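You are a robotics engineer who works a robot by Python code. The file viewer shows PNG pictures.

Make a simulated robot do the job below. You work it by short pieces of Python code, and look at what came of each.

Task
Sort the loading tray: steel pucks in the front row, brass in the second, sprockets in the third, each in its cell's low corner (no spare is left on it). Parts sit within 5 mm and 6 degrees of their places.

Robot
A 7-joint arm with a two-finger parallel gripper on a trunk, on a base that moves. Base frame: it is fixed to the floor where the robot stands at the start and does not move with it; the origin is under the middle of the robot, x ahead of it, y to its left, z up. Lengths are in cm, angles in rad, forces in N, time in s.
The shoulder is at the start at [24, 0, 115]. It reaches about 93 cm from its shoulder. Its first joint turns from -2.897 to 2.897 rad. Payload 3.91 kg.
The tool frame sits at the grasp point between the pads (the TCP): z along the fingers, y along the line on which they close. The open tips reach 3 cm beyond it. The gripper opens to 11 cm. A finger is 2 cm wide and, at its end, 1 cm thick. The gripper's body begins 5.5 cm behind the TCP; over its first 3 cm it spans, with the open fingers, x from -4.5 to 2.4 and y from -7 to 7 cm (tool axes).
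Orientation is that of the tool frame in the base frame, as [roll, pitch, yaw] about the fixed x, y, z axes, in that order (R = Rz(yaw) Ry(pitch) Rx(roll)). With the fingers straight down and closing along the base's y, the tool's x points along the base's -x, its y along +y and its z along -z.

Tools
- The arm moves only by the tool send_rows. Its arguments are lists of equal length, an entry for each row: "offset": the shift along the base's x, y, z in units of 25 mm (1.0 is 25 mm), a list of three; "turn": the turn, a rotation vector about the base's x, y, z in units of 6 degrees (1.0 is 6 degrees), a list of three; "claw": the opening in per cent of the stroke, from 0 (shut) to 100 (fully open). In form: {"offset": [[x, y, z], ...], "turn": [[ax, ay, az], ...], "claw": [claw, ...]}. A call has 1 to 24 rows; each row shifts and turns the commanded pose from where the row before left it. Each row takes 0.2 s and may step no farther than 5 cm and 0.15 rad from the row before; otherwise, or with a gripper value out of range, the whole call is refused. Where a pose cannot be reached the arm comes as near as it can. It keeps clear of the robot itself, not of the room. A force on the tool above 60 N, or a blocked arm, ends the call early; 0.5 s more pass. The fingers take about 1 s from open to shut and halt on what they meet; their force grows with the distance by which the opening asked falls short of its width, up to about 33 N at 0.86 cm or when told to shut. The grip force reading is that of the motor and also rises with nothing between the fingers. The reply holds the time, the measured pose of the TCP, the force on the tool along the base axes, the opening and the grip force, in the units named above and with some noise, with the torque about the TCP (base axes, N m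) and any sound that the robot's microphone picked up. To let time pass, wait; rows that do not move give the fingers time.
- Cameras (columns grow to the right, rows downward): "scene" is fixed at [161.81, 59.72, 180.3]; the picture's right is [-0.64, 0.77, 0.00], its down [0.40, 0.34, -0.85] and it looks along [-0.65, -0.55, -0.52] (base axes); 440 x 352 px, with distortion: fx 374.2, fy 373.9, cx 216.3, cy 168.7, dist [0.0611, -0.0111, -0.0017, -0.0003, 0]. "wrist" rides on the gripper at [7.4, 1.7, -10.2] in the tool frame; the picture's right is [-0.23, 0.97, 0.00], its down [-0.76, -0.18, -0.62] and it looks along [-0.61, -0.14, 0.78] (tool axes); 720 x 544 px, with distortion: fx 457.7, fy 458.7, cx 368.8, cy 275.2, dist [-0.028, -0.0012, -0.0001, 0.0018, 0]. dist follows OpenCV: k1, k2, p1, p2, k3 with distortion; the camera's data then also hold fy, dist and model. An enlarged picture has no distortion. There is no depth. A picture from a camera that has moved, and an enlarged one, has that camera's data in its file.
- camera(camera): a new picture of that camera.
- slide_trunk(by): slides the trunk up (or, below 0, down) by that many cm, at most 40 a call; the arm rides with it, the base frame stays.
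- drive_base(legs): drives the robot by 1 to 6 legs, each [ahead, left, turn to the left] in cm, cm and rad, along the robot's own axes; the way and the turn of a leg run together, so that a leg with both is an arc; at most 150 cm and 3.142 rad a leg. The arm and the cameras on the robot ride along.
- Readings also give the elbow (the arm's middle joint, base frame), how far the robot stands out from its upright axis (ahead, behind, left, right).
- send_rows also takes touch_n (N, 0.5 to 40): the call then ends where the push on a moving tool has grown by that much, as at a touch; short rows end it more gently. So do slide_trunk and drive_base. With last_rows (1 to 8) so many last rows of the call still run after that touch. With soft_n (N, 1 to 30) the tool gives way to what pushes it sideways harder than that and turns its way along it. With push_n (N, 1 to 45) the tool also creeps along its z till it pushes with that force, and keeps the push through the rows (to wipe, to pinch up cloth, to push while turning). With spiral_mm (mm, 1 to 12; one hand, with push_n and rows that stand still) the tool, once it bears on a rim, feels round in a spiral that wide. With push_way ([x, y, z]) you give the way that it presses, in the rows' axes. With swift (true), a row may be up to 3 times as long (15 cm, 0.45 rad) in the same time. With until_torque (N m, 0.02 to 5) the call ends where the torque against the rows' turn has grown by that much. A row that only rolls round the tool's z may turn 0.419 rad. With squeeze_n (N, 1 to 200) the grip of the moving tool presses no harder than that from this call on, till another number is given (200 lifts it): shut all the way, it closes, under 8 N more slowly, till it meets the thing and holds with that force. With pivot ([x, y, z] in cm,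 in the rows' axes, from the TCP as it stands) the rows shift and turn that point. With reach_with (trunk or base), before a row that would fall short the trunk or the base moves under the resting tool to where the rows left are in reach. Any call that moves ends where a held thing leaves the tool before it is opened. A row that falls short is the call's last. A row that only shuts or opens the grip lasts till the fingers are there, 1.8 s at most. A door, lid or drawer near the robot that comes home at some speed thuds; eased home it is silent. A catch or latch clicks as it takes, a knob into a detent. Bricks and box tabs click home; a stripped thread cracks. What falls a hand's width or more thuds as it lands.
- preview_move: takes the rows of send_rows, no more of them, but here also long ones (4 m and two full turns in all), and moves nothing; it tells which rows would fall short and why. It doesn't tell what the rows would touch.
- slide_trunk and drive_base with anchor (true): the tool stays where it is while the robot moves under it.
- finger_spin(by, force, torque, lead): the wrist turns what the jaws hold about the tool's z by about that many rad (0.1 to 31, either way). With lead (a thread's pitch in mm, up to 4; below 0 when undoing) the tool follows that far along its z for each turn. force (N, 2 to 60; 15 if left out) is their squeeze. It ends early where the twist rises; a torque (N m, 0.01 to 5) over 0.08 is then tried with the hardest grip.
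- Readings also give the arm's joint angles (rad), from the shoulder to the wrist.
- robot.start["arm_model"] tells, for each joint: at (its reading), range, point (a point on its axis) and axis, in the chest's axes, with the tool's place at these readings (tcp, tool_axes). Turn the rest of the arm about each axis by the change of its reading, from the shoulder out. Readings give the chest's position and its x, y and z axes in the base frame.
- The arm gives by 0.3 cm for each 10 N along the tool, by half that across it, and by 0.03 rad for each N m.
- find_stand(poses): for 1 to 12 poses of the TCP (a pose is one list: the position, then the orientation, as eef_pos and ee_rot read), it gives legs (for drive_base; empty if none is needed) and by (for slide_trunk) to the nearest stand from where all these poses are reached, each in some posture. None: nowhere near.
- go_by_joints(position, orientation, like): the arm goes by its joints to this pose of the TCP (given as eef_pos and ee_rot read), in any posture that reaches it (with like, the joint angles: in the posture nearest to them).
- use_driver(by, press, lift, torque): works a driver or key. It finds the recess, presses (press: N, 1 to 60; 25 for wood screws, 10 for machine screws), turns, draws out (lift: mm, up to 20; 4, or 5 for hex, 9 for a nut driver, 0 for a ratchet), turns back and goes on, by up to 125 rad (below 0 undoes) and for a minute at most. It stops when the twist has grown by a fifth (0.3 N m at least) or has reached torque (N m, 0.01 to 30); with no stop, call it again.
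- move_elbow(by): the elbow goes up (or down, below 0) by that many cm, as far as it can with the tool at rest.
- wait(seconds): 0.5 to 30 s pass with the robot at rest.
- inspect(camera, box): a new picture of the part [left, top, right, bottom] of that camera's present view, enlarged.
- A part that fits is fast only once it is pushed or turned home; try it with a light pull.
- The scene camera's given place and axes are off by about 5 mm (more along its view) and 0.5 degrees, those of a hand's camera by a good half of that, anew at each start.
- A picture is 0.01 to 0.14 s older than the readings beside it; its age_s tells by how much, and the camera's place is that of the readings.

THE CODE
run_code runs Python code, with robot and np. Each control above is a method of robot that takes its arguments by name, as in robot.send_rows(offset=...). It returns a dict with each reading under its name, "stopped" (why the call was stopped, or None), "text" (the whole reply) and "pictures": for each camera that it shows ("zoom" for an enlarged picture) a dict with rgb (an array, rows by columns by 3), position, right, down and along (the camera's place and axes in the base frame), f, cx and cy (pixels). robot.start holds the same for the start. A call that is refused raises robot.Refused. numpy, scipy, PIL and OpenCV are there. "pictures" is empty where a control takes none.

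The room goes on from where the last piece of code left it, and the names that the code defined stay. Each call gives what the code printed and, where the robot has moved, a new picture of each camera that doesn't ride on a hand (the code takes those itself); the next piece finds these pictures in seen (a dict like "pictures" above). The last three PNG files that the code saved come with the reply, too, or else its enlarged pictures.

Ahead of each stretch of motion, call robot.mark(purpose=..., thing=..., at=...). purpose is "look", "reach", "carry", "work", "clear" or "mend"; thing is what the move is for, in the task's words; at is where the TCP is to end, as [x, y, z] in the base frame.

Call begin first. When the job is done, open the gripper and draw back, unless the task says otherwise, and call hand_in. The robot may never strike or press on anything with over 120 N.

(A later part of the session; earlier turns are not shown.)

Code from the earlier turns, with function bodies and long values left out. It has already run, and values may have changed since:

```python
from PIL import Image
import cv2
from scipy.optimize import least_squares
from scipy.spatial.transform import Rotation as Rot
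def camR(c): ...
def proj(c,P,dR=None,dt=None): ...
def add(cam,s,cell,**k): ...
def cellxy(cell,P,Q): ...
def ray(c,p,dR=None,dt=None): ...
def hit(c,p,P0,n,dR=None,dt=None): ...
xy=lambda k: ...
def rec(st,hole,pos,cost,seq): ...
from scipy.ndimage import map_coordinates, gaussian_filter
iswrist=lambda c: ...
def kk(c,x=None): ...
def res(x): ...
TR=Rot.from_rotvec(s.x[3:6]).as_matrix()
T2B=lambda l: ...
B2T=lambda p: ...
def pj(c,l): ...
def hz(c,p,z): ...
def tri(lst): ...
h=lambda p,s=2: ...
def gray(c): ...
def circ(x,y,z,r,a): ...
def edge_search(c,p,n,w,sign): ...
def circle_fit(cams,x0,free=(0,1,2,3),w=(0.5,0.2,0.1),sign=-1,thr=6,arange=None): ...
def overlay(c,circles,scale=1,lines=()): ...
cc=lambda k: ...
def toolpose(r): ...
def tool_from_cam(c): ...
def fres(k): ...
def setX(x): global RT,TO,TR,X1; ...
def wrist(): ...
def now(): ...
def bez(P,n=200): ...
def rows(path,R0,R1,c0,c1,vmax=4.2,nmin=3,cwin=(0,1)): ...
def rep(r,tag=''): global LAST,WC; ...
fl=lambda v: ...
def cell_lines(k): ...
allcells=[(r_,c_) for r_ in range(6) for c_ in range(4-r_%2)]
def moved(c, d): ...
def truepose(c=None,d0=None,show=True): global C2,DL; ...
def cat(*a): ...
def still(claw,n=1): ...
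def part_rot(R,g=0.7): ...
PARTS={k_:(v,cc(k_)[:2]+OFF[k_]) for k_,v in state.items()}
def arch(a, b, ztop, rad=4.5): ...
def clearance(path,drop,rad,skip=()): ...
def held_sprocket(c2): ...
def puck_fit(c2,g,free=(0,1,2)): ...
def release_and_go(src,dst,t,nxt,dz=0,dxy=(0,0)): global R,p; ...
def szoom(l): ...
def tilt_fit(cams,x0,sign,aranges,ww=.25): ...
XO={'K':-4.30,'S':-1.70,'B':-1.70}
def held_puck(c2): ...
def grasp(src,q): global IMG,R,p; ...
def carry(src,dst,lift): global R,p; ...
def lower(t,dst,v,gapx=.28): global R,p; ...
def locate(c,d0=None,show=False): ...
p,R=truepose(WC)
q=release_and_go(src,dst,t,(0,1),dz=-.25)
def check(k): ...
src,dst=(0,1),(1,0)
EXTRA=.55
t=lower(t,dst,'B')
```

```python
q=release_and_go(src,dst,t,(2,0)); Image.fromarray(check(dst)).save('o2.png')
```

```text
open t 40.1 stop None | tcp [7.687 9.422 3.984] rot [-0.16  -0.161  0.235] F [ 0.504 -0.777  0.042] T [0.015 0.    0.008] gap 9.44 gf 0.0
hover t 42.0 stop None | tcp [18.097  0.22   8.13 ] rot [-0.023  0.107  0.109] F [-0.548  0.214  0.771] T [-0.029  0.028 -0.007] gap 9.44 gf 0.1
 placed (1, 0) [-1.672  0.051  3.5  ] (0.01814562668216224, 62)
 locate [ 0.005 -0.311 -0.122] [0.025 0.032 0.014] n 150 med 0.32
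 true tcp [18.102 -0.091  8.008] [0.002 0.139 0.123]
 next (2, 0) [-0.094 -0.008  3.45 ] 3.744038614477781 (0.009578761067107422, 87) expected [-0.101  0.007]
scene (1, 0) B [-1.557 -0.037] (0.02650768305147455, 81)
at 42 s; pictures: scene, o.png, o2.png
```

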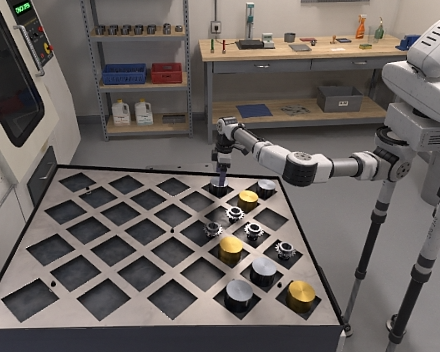

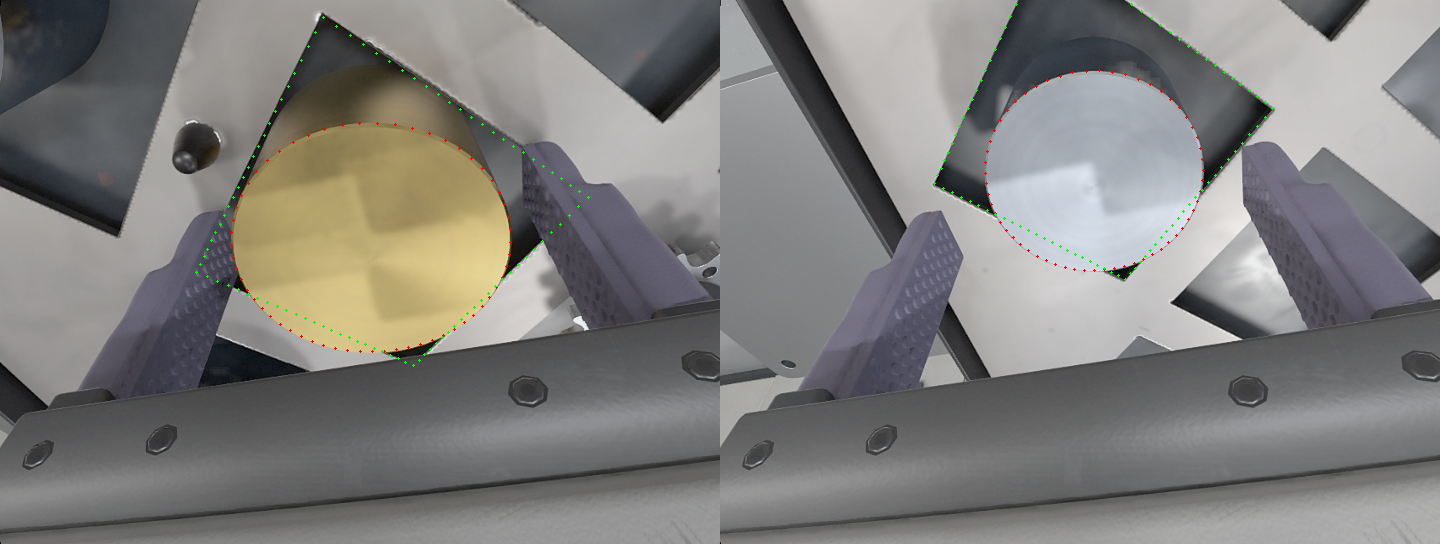

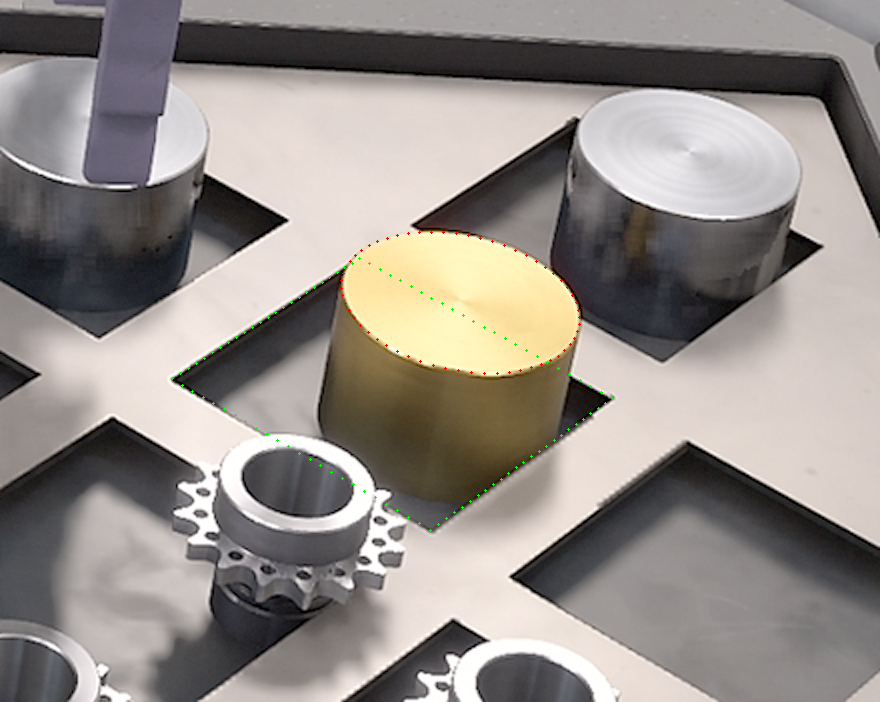

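```python
XO.update(S=-1.77,B=-1.77)
src,dst=(2,0),(0,1)
t0=grasp(src,q); t=carry(src,dst,7.5); t=lower(t,dst,'S')
```

```text
grip t 44.2 stop None | tcp [18.224  0.344  3.934] rot [0.1   0.018 0.157] F [0.271 2.407 1.069] T [ 0.199  0.142 -0.004] gap 7.47 gf 33.3
 locate [-0.005 -0.354 -0.239] [-0.016 -0.011 -0.012] n 69 med 0.3
 true tcp [18.219 -0.01   3.695] [0.084 0.006 0.146]
 part top [18.091 -0.034  3.574] in tool [ 0.128 -0.024  0.121] (0.009808643229614722, 64)
clearance 2.55
carry t 48.5 stop None | tcp [-1.323 18.502  7.531] rot [0.071 0.198 0.274] F [ -2.197  -0.255 -16.354] T [0.001 0.014 0.01 ] gap 7.47 gf 32.8
 aim [-1.47  18.281  6.695]
 locate [-0.008 -0.212 -0.103] [ 0.092  0.038 -0.174] n 146 med 0.54
 true tcp [-1.331 18.29   7.428] [0.163 0.236 0.1  ]
 part top [-1.455 18.265  7.273] in tool [ 0.123 -0.026  0.156] (0.008464464345654399, 83)
 rel [-1.455 -0.017  7.273]
lower t 50.8 stop None | tcp [-1.523 18.565  3.911] rot [-0.274 -0.152  0.216] F [ 2.283 -3.88   2.957] T [ 0.503  0.099 -0.202] gap 7.47 gf 32.8
 locate [-0.123 -0.237 -0.221] [-0.013  0.01  -0.044] n 64 med 0.29
 true tcp [-1.646 18.328  3.69 ] [-0.287 -0.142  0.172]
 part top [-1.772 18.304  3.543] in tool [ 0.127 -0.023  0.147] (0.010331135129818314, 76)
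 rel [-1.772  0.022  3.543]
at 51 s; pictures: scene, o.png
```

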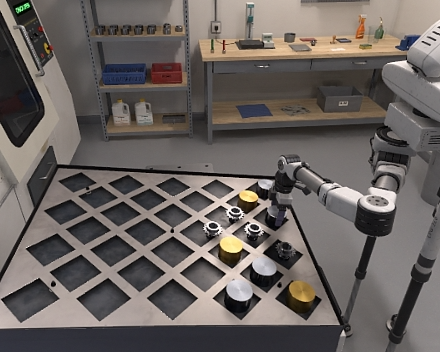

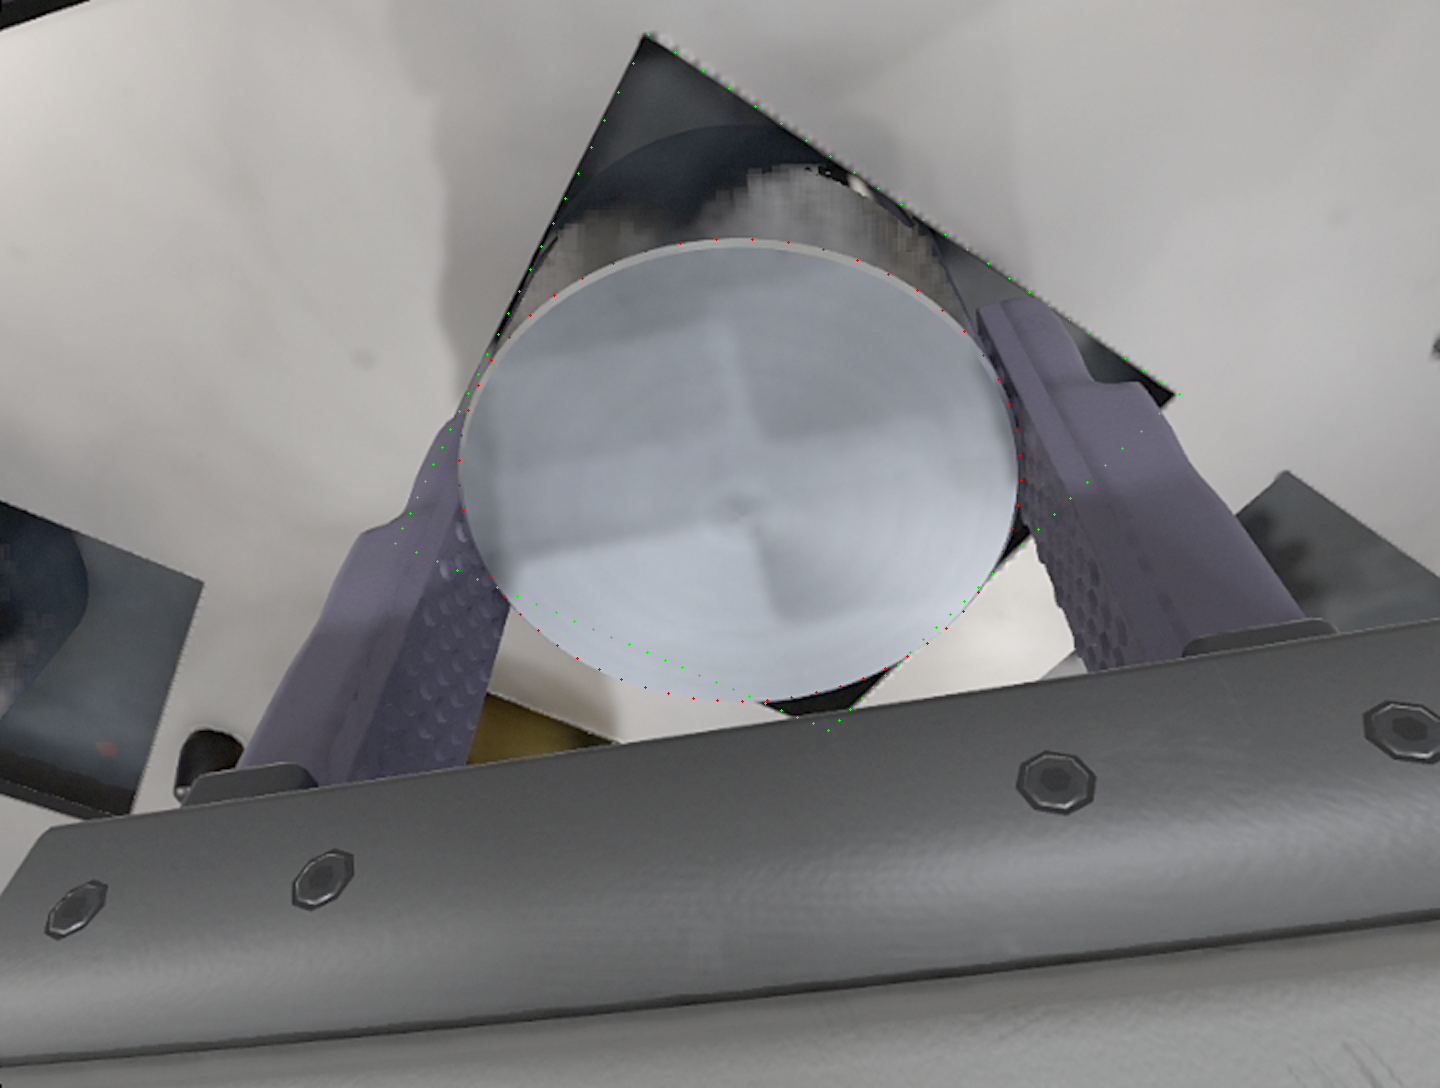

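```python
q=release_and_go(src,dst,t,(1,1)); Image.fromarray(check(dst)).save('o2.png')
```

```text
open t 53.3 stop None | tcp [-1.506 18.578  3.917] rot [-0.278 -0.073  0.216] F [0.132 0.569 1.091] T [0.008 0.007 0.009] gap 9.5 gf 0.0
hover t 55.2 stop None | tcp [ 8.461 27.65   8.158] rot [0.159 0.28  0.079] F [-0.001 -1.204 -0.601] T [-0.006 -0.035  0.011] gap 6.28 gf 0.1
 placed (0, 1) [-1.747  0.024  3.512] (0.01236447143890329, 77)
 locate [ 0.138 -0.14  -0.229] [ 0.09  -0.014 -0.159] n 309 med 0.89
 true tcp [ 8.598 27.511  7.929] [ 0.248  0.265 -0.08 ]
 next (1, 1) [-0.46  -0.009  3.27 ] 1.6791272875269538 (0.0075984198957541604, 90) expected [-0.494  0.004]
scene (0, 1) S [-1.676  0.134] (0.037400698001762045, 49)
at 55 s; pictures: scene, o.png, o2.png
```

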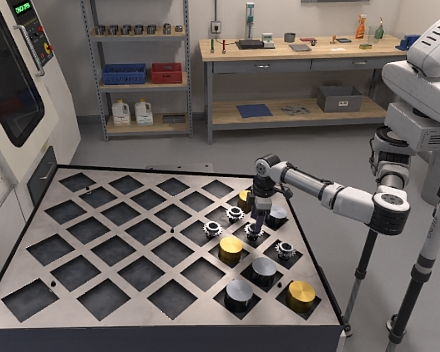

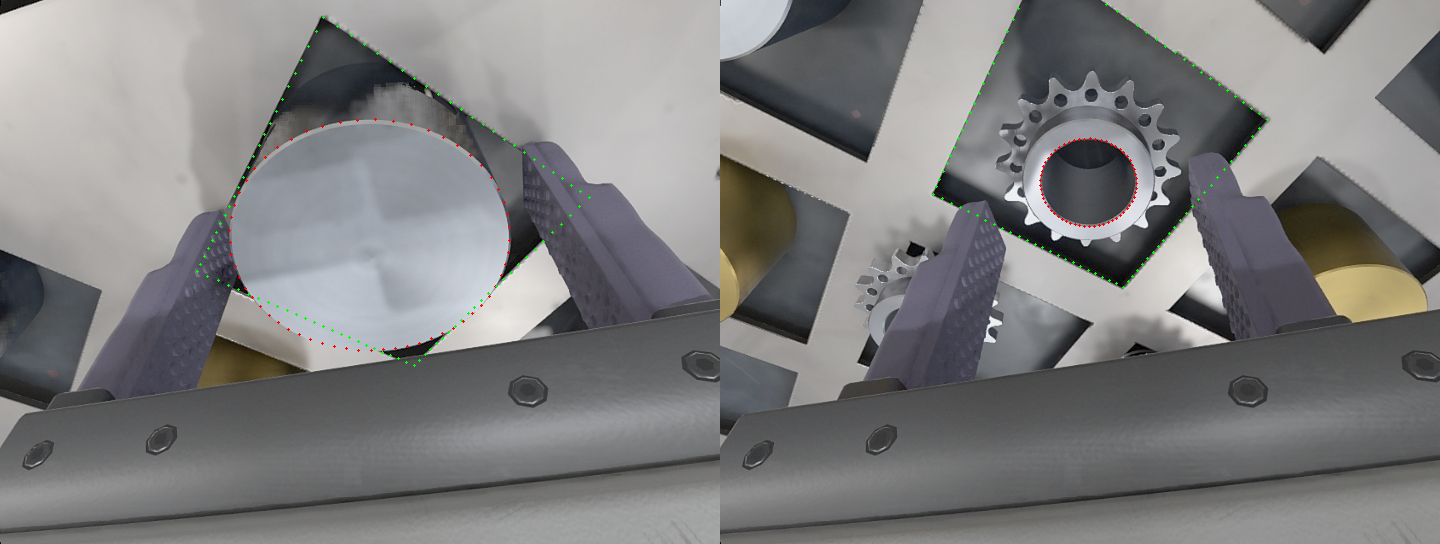

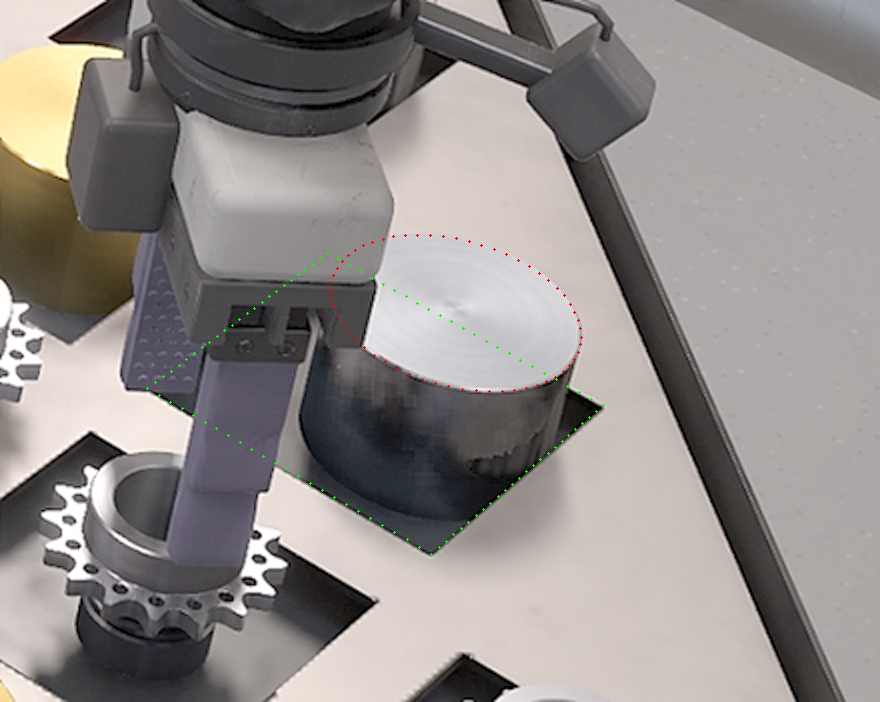

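```python
src,dst=(1,1),(2,0)
t0=grasp(src,q); t=carry(src,dst,7.5); t=lower(t,dst,'K')
```

```text
grip t 57.4 stop None | tcp [ 8.549 27.611  5.75 ] rot [ 0.071 -0.17   0.109] F [-0.235  1.201 -0.176] T [ 0.015 -0.028  0.008] gap 4.55 gf 32.5
 locate [ 0.082 -0.223 -0.299] [ 0.079  0.012 -0.12 ] n 238 med 0.93
 true tcp [ 8.631 27.388  5.451] [ 0.15  -0.158 -0.012]
 part top [ 8.575 27.372  3.43 ] in tool [ 0.061 -0.022  2.021] (0.0049106448380134005, 86)
clearance 2.3159604072217297
carry t 60.4 stop None | tcp [14.061  0.169  8.558] rot [ 0.263 -0.134  0.204] F [ 0.038  0.205 -2.624] T [-0.019 -0.007  0.022] gap 4.55 gf 32.3
 aim [14.238  0.     8.451]
 locate [-0.034 -0.266 -0.27 ] [0.056 0.02  0.035] n 132 med 0.42
 true tcp [14.027 -0.097  8.287] [ 0.319 -0.114  0.239]
 part top [13.956 -0.105  6.282] in tool [ 0.075 -0.019  2.005] (0.005235037670275222, 89)
 rel [-4.282 -0.105  6.282]
lower t 62.1 stop None | tcp [14.193  0.354  5.681] rot [ 0.349 -0.157  0.202] F [-0.054 -0.359 -2.209] T [-0.008  0.021 -0.009] gap 4.55 gf 33.0
 locate [-0.113 -0.262 -0.241] [0.026 0.023 0.023] n 83 med 0.38
 true tcp [14.08   0.092  5.44 ] [ 0.375 -0.134  0.225]
 part top [14.025  0.083  3.415] in tool [ 0.059 -0.022  2.025] (0.004965071187045922, 86)
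 rel [-4.213  0.083  3.415]
at 62 s; pictures: scene, o.png
```

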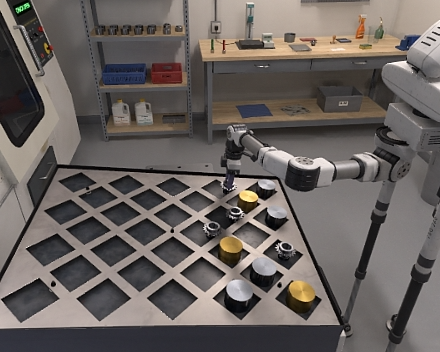

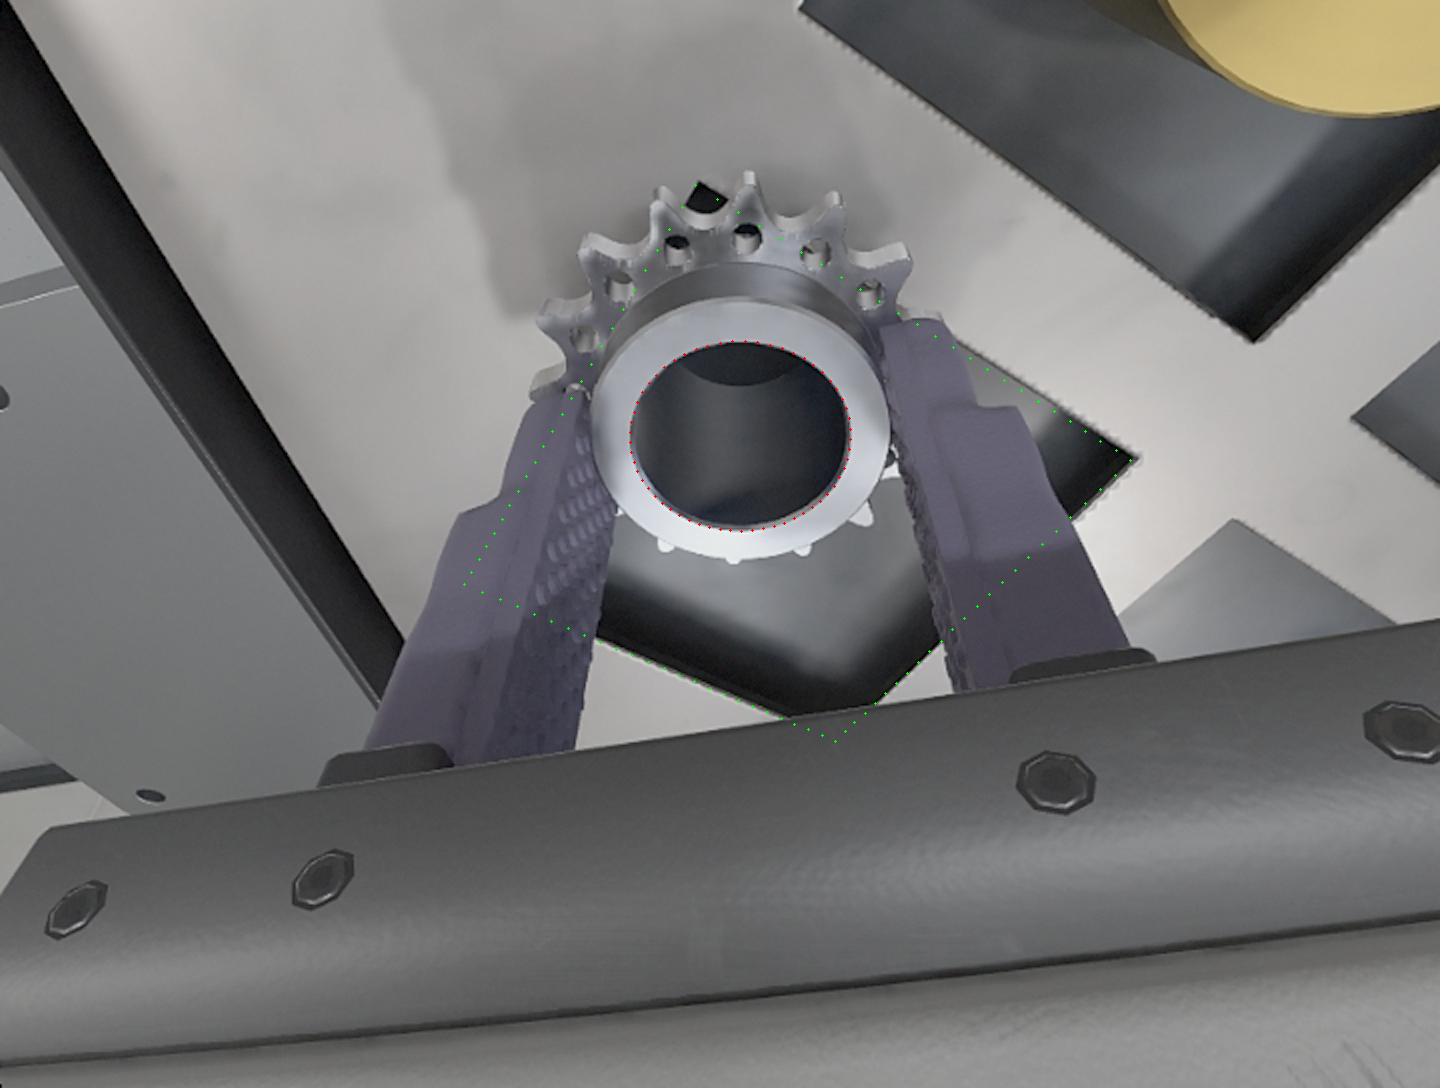

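```python
q=release_and_go(src,dst,t,(2,2)); Image.fromarray(check(dst)).save('o2.png')
```

```text
open t 62.9 stop None | tcp [14.193  0.365  5.682] rot [ 0.327 -0.159  0.209] F [-0.283 -0.497 -0.569] T [-0.005 -0.014 -0.04 ] gap 6.22 gf 0.1
hover t 65.9 stop None | tcp [18.1   36.729  8.841] rot [-0.213 -0.132  0.03 ] F [-0.845  0.493 -0.503] T [-0.011  0.007 -0.029] gap 9.44 gf 0.0
 placed (2, 0) [-4.252  0.087  3.431] (0.00438644100610408, 85)
 locate [ 0.196 -0.232 -0.203] [ 0.133 -0.002 -0.178] n 332 med 0.5
 true tcp [18.296 36.497  8.638] [-0.08  -0.134 -0.148]
 next (2, 2) [-0.141 -0.017  3.45 ] 3.6980688101059416 (0.012600119149955846, 76) expected [-0.222 -0.095]
scene (2, 0) K [-4.142 -0.006] (0.01734024807002421, 55)
at 66 s; pictures: scene, o.png, o2.png
```

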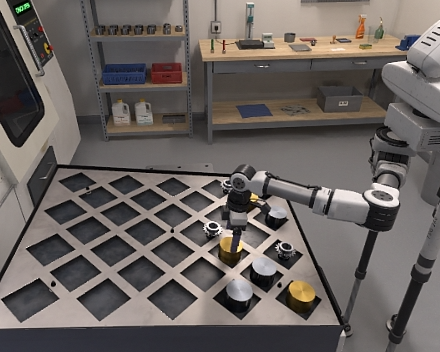

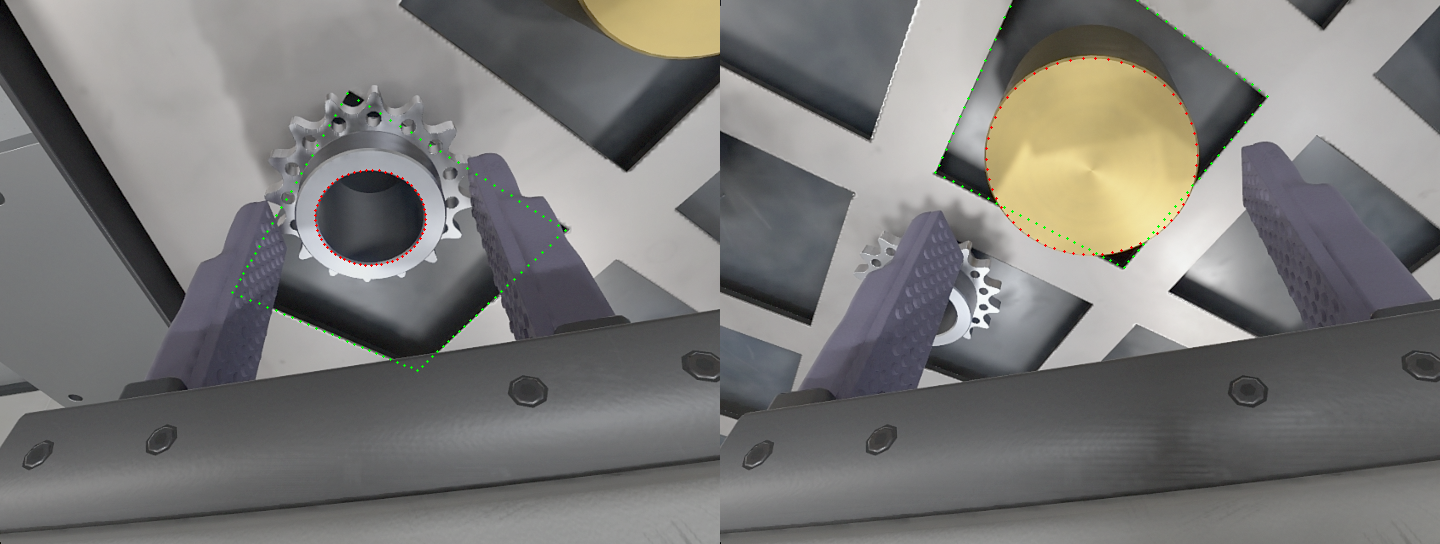

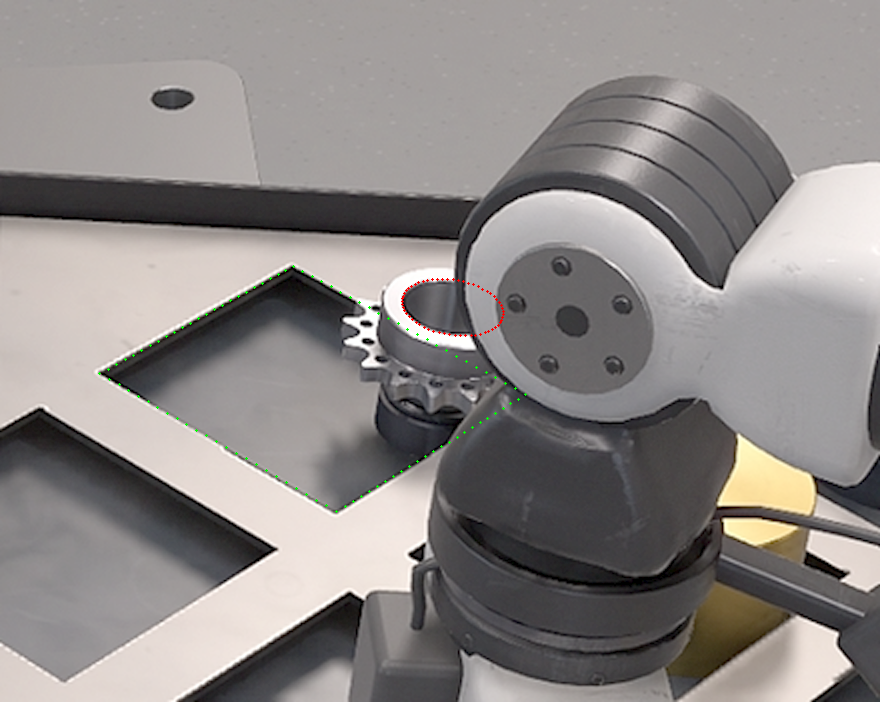

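```python
src,dst=(2,2),(1,1)
t0=grasp(src,q); t=carry(src,dst,5.5); t=lower(t,dst,'B')
```

```text
grip t 68.2 stop None | tcp [17.805 36.778  3.822] rot [-0.163  0.316  0.117] F [ 0.582  2.615 -0.48 ] T [-0.125 -0.064 -0.035] gap 7.47 gf 32.9
 locate [ 0.279 -0.227  0.003] [ 0.097  0.007 -0.114] n 169 med 0.63
 true tcp [18.085 36.552  3.825] [-0.065  0.323  0.004]
 part top [18.048 36.507  3.465] in tool [ 0.034 -0.044  0.36 ] (0.010138870908365405, 59)
clearance 2.7220072149586843
carry t 70.9 stop None | tcp [ 7.572 27.447  7.49 ] rot [-0.124  0.41   0.006] F [ -2.365  -1.107 -17.741] T [0.032 0.071 0.026] gap 7.47 gf 33.1
 aim [ 7.649 27.422  6.825]
 locate [ 0.012 -0.18  -0.178] [ 0.114 -0.015 -0.088] n 217 med 0.56
 true tcp [ 7.584 27.267  7.311] [-0.01   0.396 -0.081]
 part top [ 7.615 27.21   6.815] in tool [-0.035 -0.057  0.496] (0.009092928814036227, 61)
 rel [-1.504 -0.212  6.815]
lower t 73.3 stop stopped in row 8: the force on the tool changed by as much as was asked; the commanded pose now lies on the row's line, as far along as the tool got | tcp [ 7.764 27.724  5.254] rot [ 1.003 -0.297  0.092] F [  0.048  -1.59  -13.701] T [ 0.016 -0.035 -0.042] gap 7.46 gf 32.5
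 locate [-0.034 -0.229 -0.141] [ 0.089 -0.003 -0.1  ] n 198 med 0.6
 true tcp [ 7.73  27.495  5.113] [ 1.092 -0.301 -0.008]
 part top [ 8.063 27.424  5.011] in tool [-0.332 -0.073  0.102] (0.020685994822486897, 47)
 rel [-1.056  0.002  5.011]
at 73 s; pictures: scene, o.png
```

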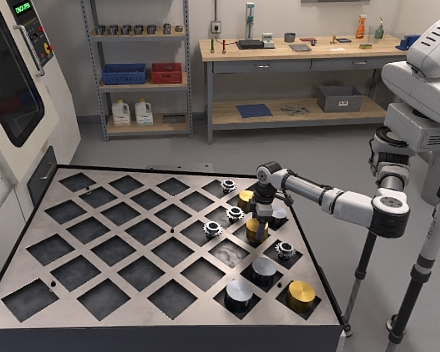

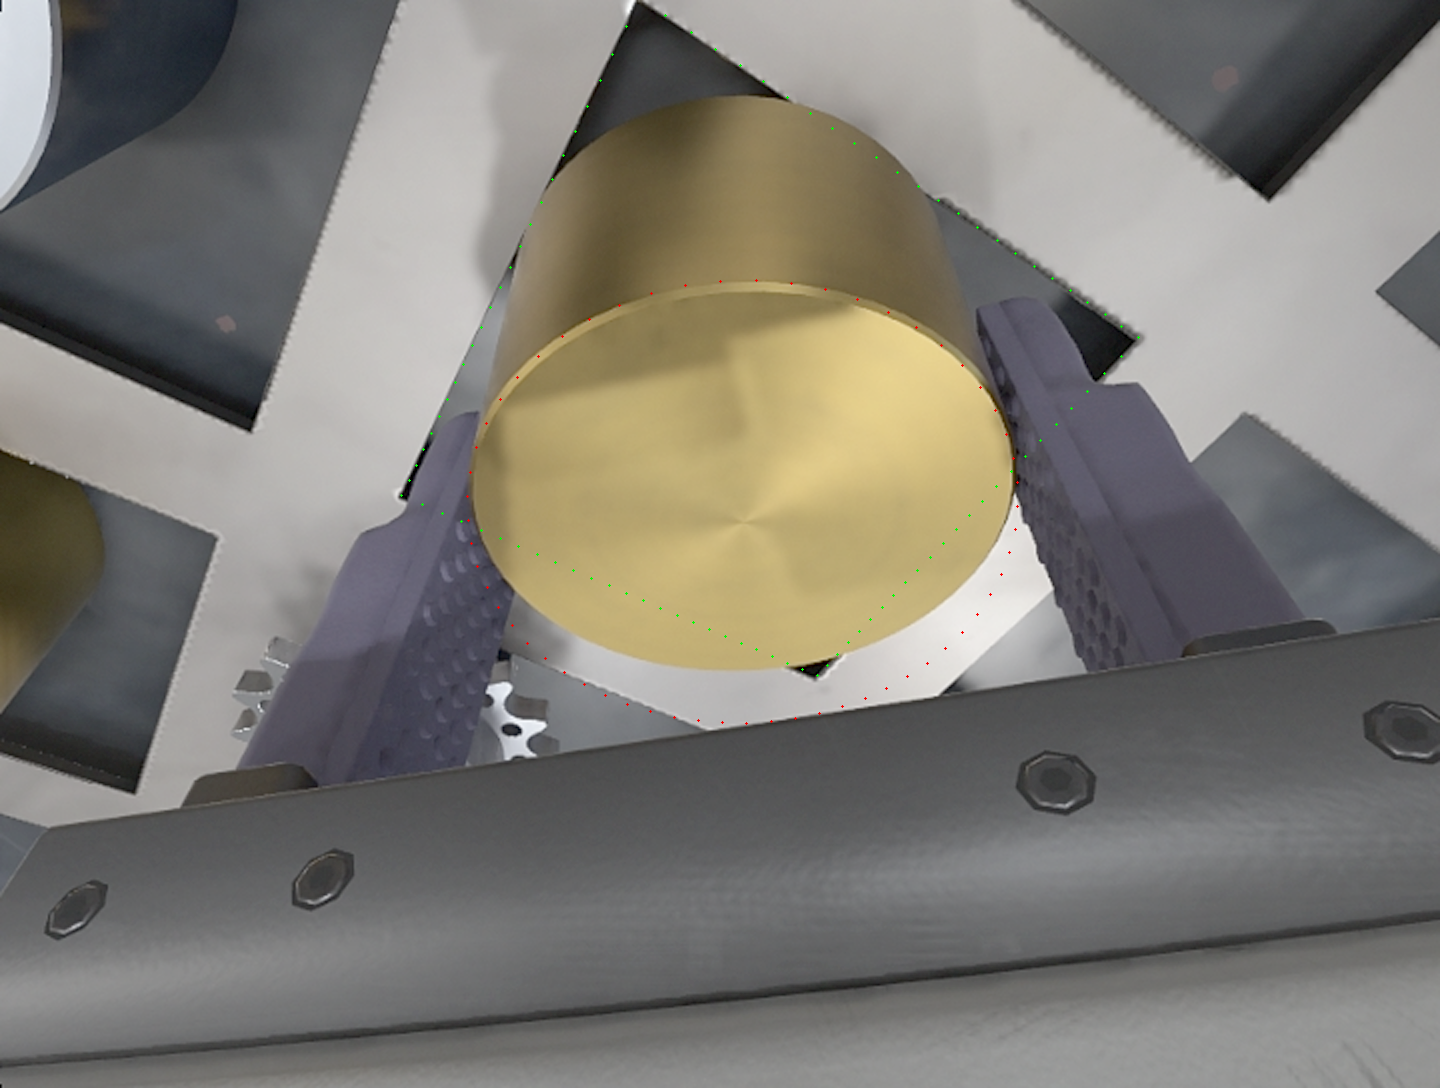

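```python
def puck_pose(c,top0,tilt0=0,ws=(.5,.25,.12)):
    # top centre (tray) and tilt about tray Y, from the top rim (r 3.72) and the near lower rim
    x=np.r_[top0,tilt0]
    def pts(x,z,r,a): return x[:3]+circ(0,0,z,r,a)@Rot.from_rotvec([0,x[3],0]).as_matrix().T
    for w_ in ws:
        a=np.linspace(0,2*np.pi,120,endpoint=False)
        p_=pj(c,pts(x,0,3.72,a)); n=pj(c,pts(x,0,3.82,a))-p_; sc=np.linalg.norm(n,axis=1).mean()*10; n/=np.linalg.norm(n,axis=1)[:,None]
        q_,st=edge_search(c,p_,n,max(2.5,w_*sc),-1)
        # colour edge as well
        cb=dict(c); rgb=c['rgb'].astype(float); cb['_g']=gaussian_filter(rgb[...,0]-rgb[...,2],1.0)
        q2,st2=edge_search(cb,p_,n,max(2.5,w_*sc),0)
        far=np.cos(a)>0.2; use2=far&(st2>st*.7)
        q_[use2]=q2[use2]; st[use2]=st2[use2]; q_=q_[st>7]
        def f(y):
            nn=Rot.from_rotvec([0,y[3],0]).as_matrix()[:,2]
            return np.linalg.norm(B2T(hit(c,q_,T2B(y[:3]),TR@nn,*kk(c)))-y[:3],axis=1)-3.72
        s=least_squares(f,x,loss='cauchy',f_scale=w_/4); x=s.x
    im=overlay(c,[],2)
    for zz,col in((0,(255,0,0)),(-4.9,(0,0,255))):
        for u in pj(c,pts(x,zz,3.73,np.linspace(0,2*np.pi,80))): cv2.circle(im,tuple(int(round(v)) for v in (u+.5)*2-.5),1,col,-1)
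    bot=pts(x,-4.95,0,np.zeros(1))[0]
    return x[:3],x[3],bot,float(np.median(np.abs(s.fun))),im
top,tl,bot,m_,im=puck_pose(C2,cc(dst)+[-1.0,0,4.7],np.radians(11)); print(top-cc(dst),np.degrees(tl),bot-cc(dst),m_, B2T(p)-cc(dst))
Image.fromarray(im).save('o.png')
Image.fromarray(overlay(szoom(top-[0,0,2]),[],2)).save('o2.png')
```

```text
[-1.136  0.08   4.577] 9.33829464756155 [-1.939  0.08  -0.307] 0.024915332270098345 [-1.389  0.073  5.113]
at 73 s; pictures: o.png, o2.png
```

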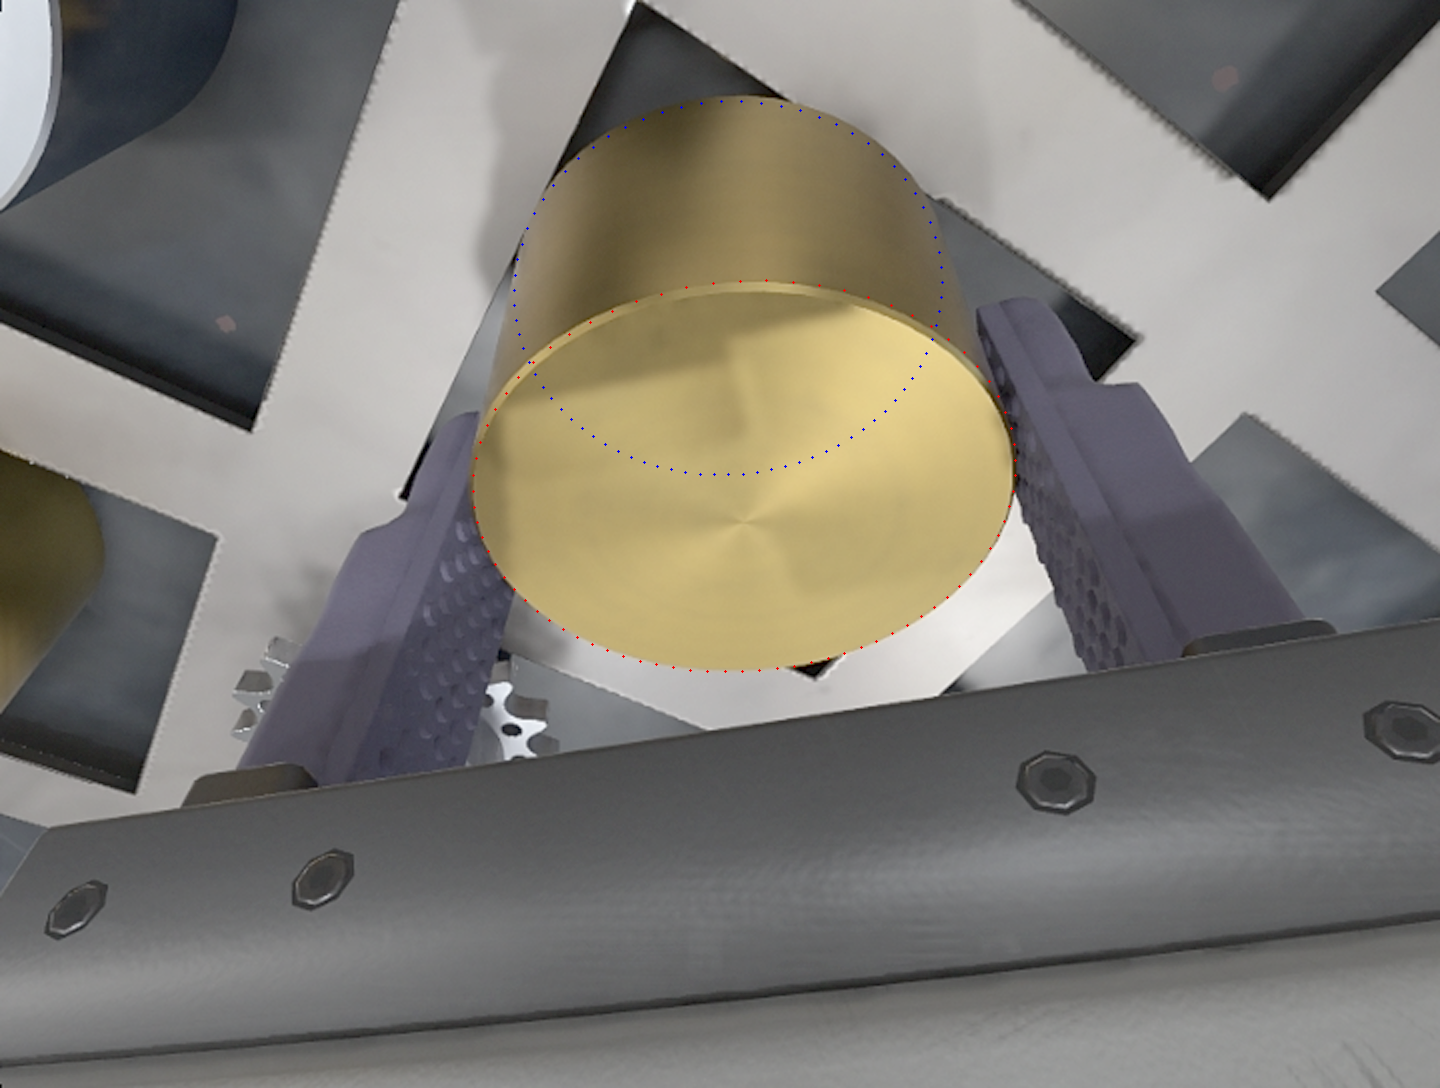

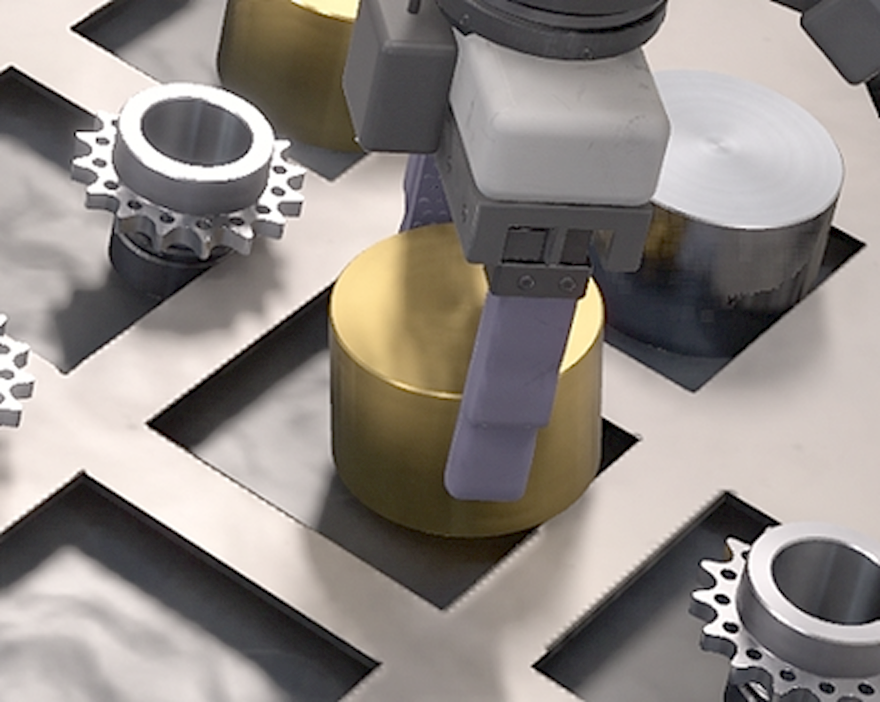

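```python
robot.mark(purpose='mend',thing='brass puck',at=fl(T2B(cc(dst)+[-1.77,0,4.0])))
steps=np.array([[.1,0,.3],[.4,-.08,.05],[.2,-.04,-.35],[0,0,-.5],[0,0,-.45],[0,0,-.3],[0,0,-.15]])
r=robot.send_rows(offset=(steps@TR.T/2.5).tolist(),turn=[[0,0,0]]*len(steps),claw=[0]*len(steps),touch_n=25); rep(r,'mend')
p,R=truepose(WC)
top,tl,bot,m_,im=puck_pose(C2,B2T(p)-[0,0,.5],np.radians(2)); print(top-cc(dst),np.degrees(tl),bot-cc(dst),m_, B2T(p)-cc(dst))
Image.fromarray(im).save('o.png')
```

```text
mend t 75.0 stop None | tcp [ 8.274 27.661  4.217] rot [ 0.577 -0.5    0.048] F [-3.737  0.331 -7.908] T [-0.268 -0.198  0.023] gap 7.42 gf 32.5
 locate [ 0.017 -0.176 -0.118] [ 0.088  0.014 -0.073] n 175 med 0.64
 true tcp [ 8.291 27.485  4.098] [ 0.665 -0.487 -0.026]
[-0.873  0.046  3.528] -0.5214910427361378 [-0.828  0.046 -1.422] 0.008770254750774198 [-0.828  0.062  4.098]
at 75 s; pictures: scene, o.png
```

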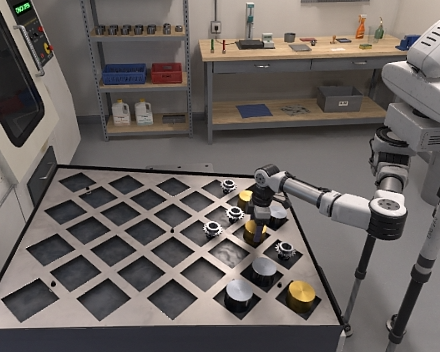

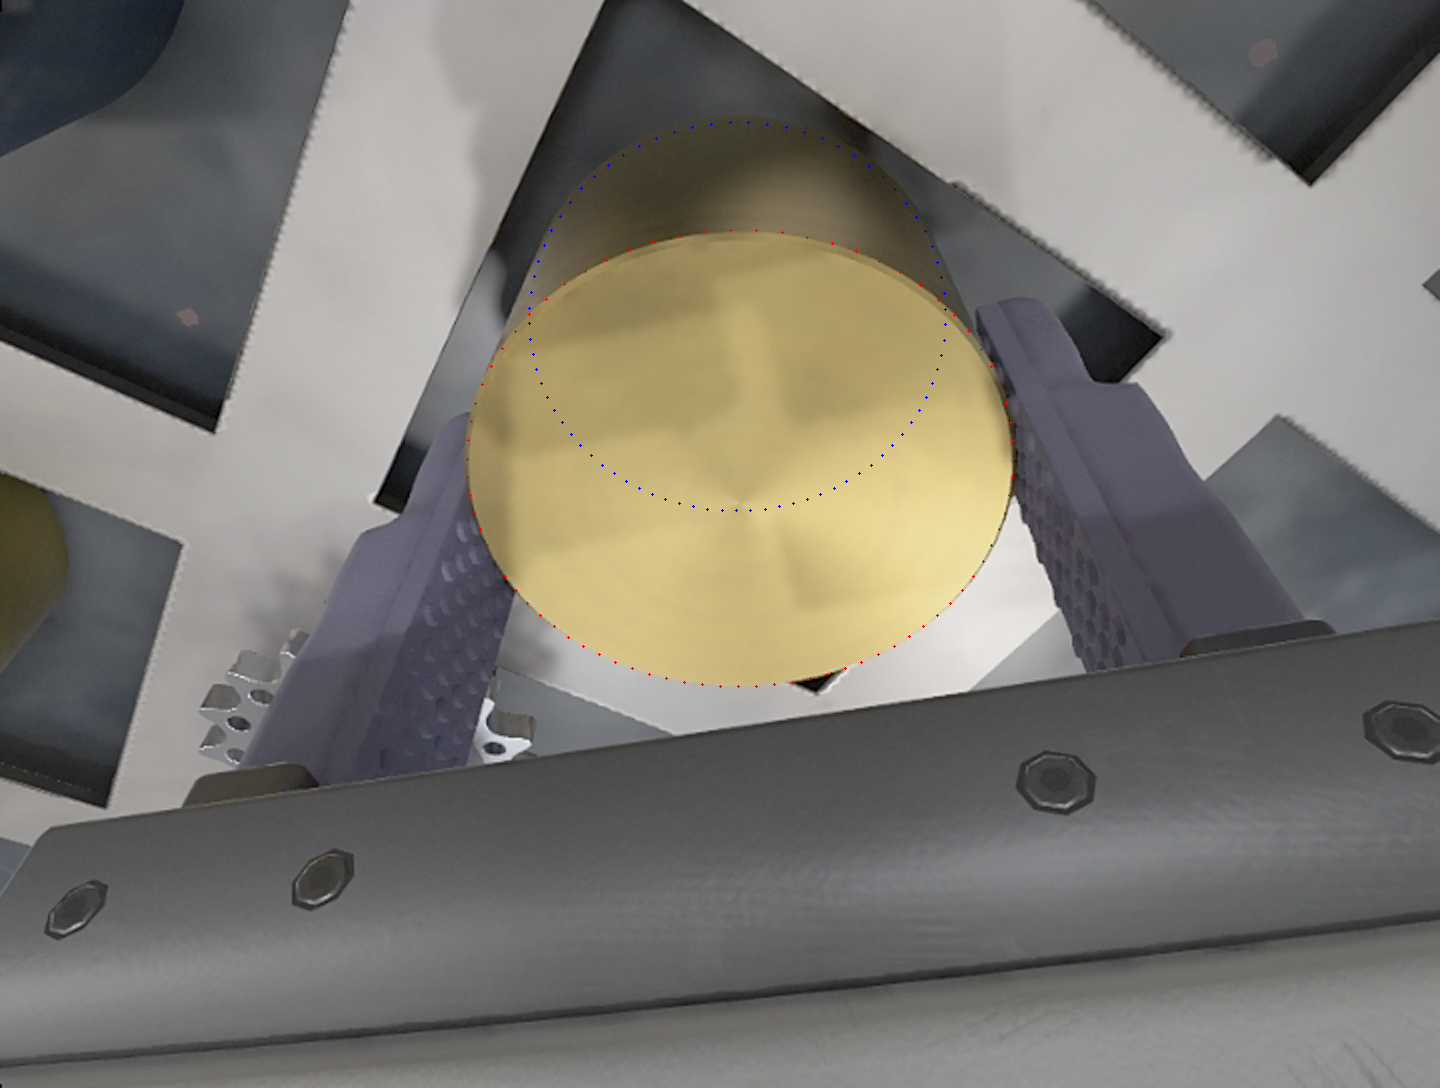

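```python
robot.mark(purpose='carry',thing='brass puck',at=fl(T2B(cc(dst)+[-1.75,0,4.05])))
steps=np.array([[-.25,-.02,0],[-.35,-.02,0],[-.3,0,0],[-.15,0,-.08]])
r=robot.send_rows(offset=(steps@TR.T/2.5).tolist(),turn=[[0,0,0]]*len(steps),claw=[0]*len(steps),touch_n=25); rep(r,'slide')
p,R=truepose(WC)
top,tl,bot,m_,im=puck_pose(C2,B2T(p)-[0,0,.5],0); print(top-cc(dst),np.degrees(tl),bot-cc(dst),m_, B2T(p)-cc(dst))
Image.fromarray(im).save('o.png'); t=top
```

```text
slide t 76.1 stop None | tcp [ 7.46  27.655  4.208] rot [ 0.152 -0.567  0.425] F [ 2.138 -0.152 -4.691] T [-0.493 -0.155  0.161] gap 7.42 gf 32.3
 locate [-0.009 -0.323 -0.155] [ 0.107  0.043 -0.069] n 176 med 0.74
 true tcp [ 7.451 27.332  4.053] [ 0.259 -0.525  0.356]
[-1.719 -0.128  3.484] -0.841615294085128 [-1.646 -0.128 -1.465] 0.010830987015059579 [-1.668 -0.091  4.053]
at 76 s; pictures: scene, o.png
```

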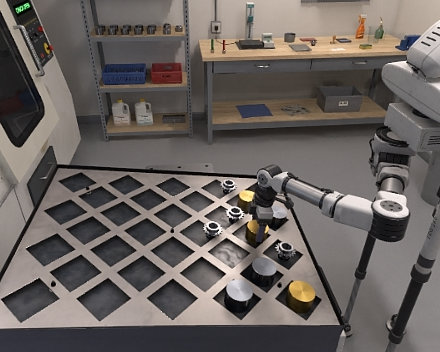

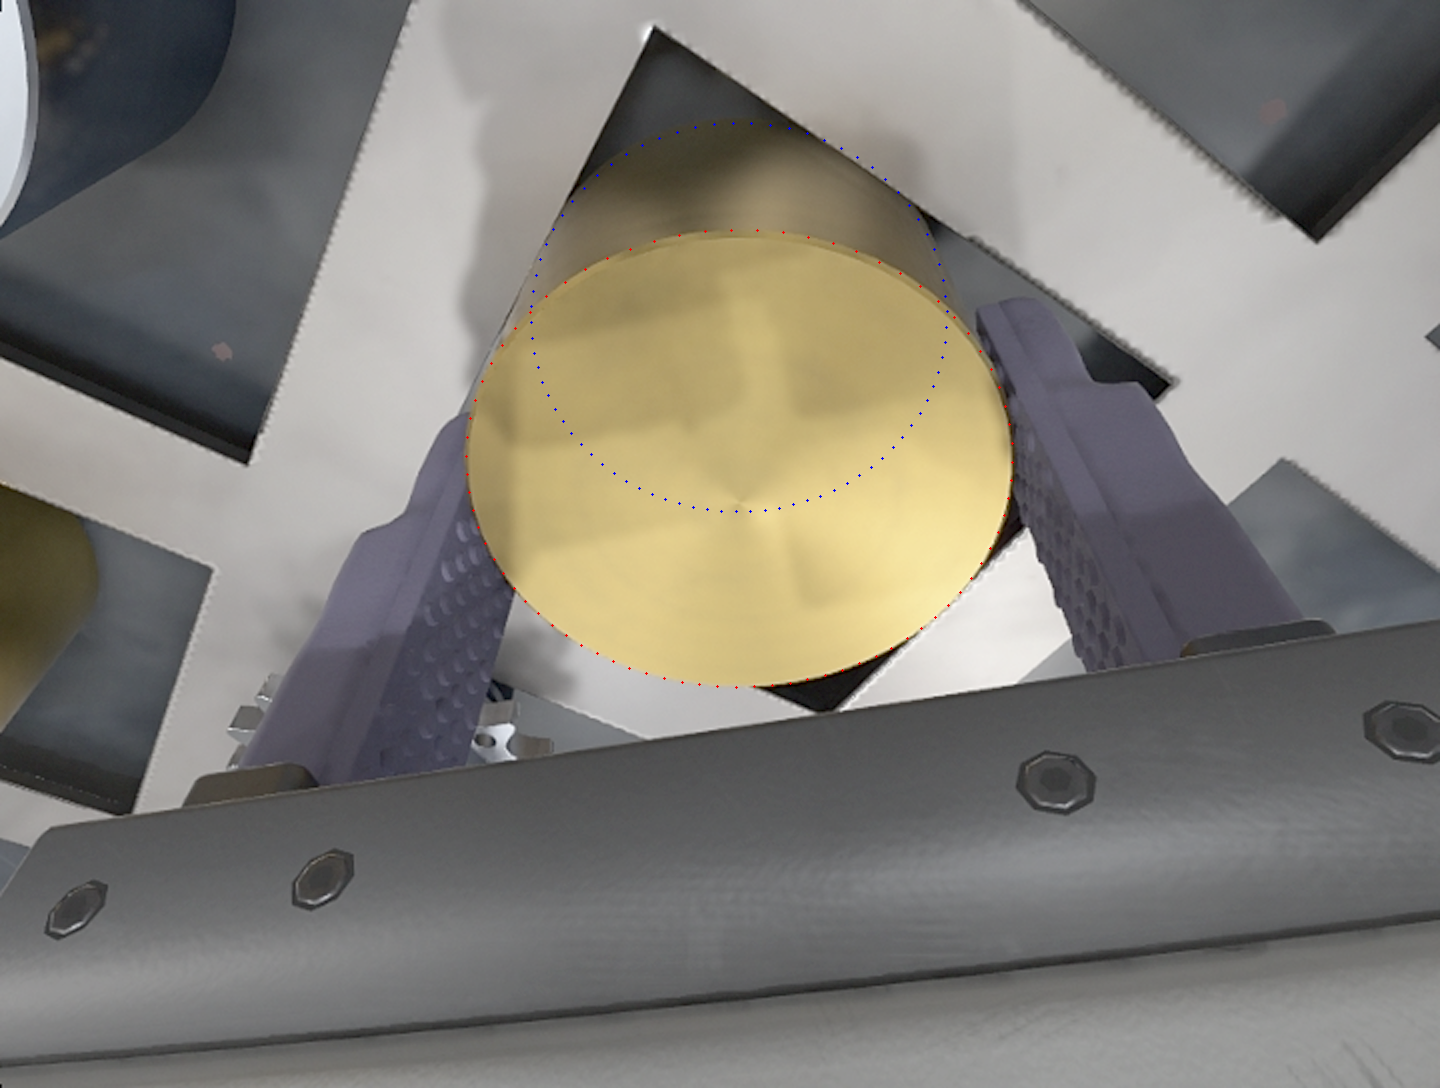

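```python
p=p-TR[:,2]*.4
q=release_and_go(src,dst,t,(0,2)); Image.fromarray(np.hstack([check(dst),check((2,0))])).save('o2.png')
```

```text
open t 78.4 stop None | tcp [ 7.382 27.509  4.13 ] rot [1.02  0.054 0.231] F [ 0.235 -0.212  0.174] T [ 0.028  0.    -0.003] gap 9.44 gf 0.1
hover t 80.0 stop None | tcp [-0.664 36.704  8.427] rot [ 0.92  -0.151 -0.26 ] F [ 0.821 -0.352  0.304] T [-0.023  0.007 -0.017] gap 6.23 gf 0.2
 placed (1, 1) [-1.813 -0.045  3.523] (0.021427375609204713, 69)
 locate [ 0.128 -0.145  0.012] [ 0.039  0.023 -0.049] n 305 med 0.58
 true tcp [-0.536 36.559  8.438] [ 0.959 -0.128 -0.309]
 next (0, 2) [-0.381 -0.014  3.27 ] 1.67998835452592 (0.006489545544192787, 88) expected [-0.443 -0.028]
scene (1, 1) B [-1.742 -0.077] (0.02868164138900342, 83)
scene (2, 0) K [-4.137 -0.003] (0.018291154015571798, 90)
at 80 s; pictures: scene, o.png, o2.png
```

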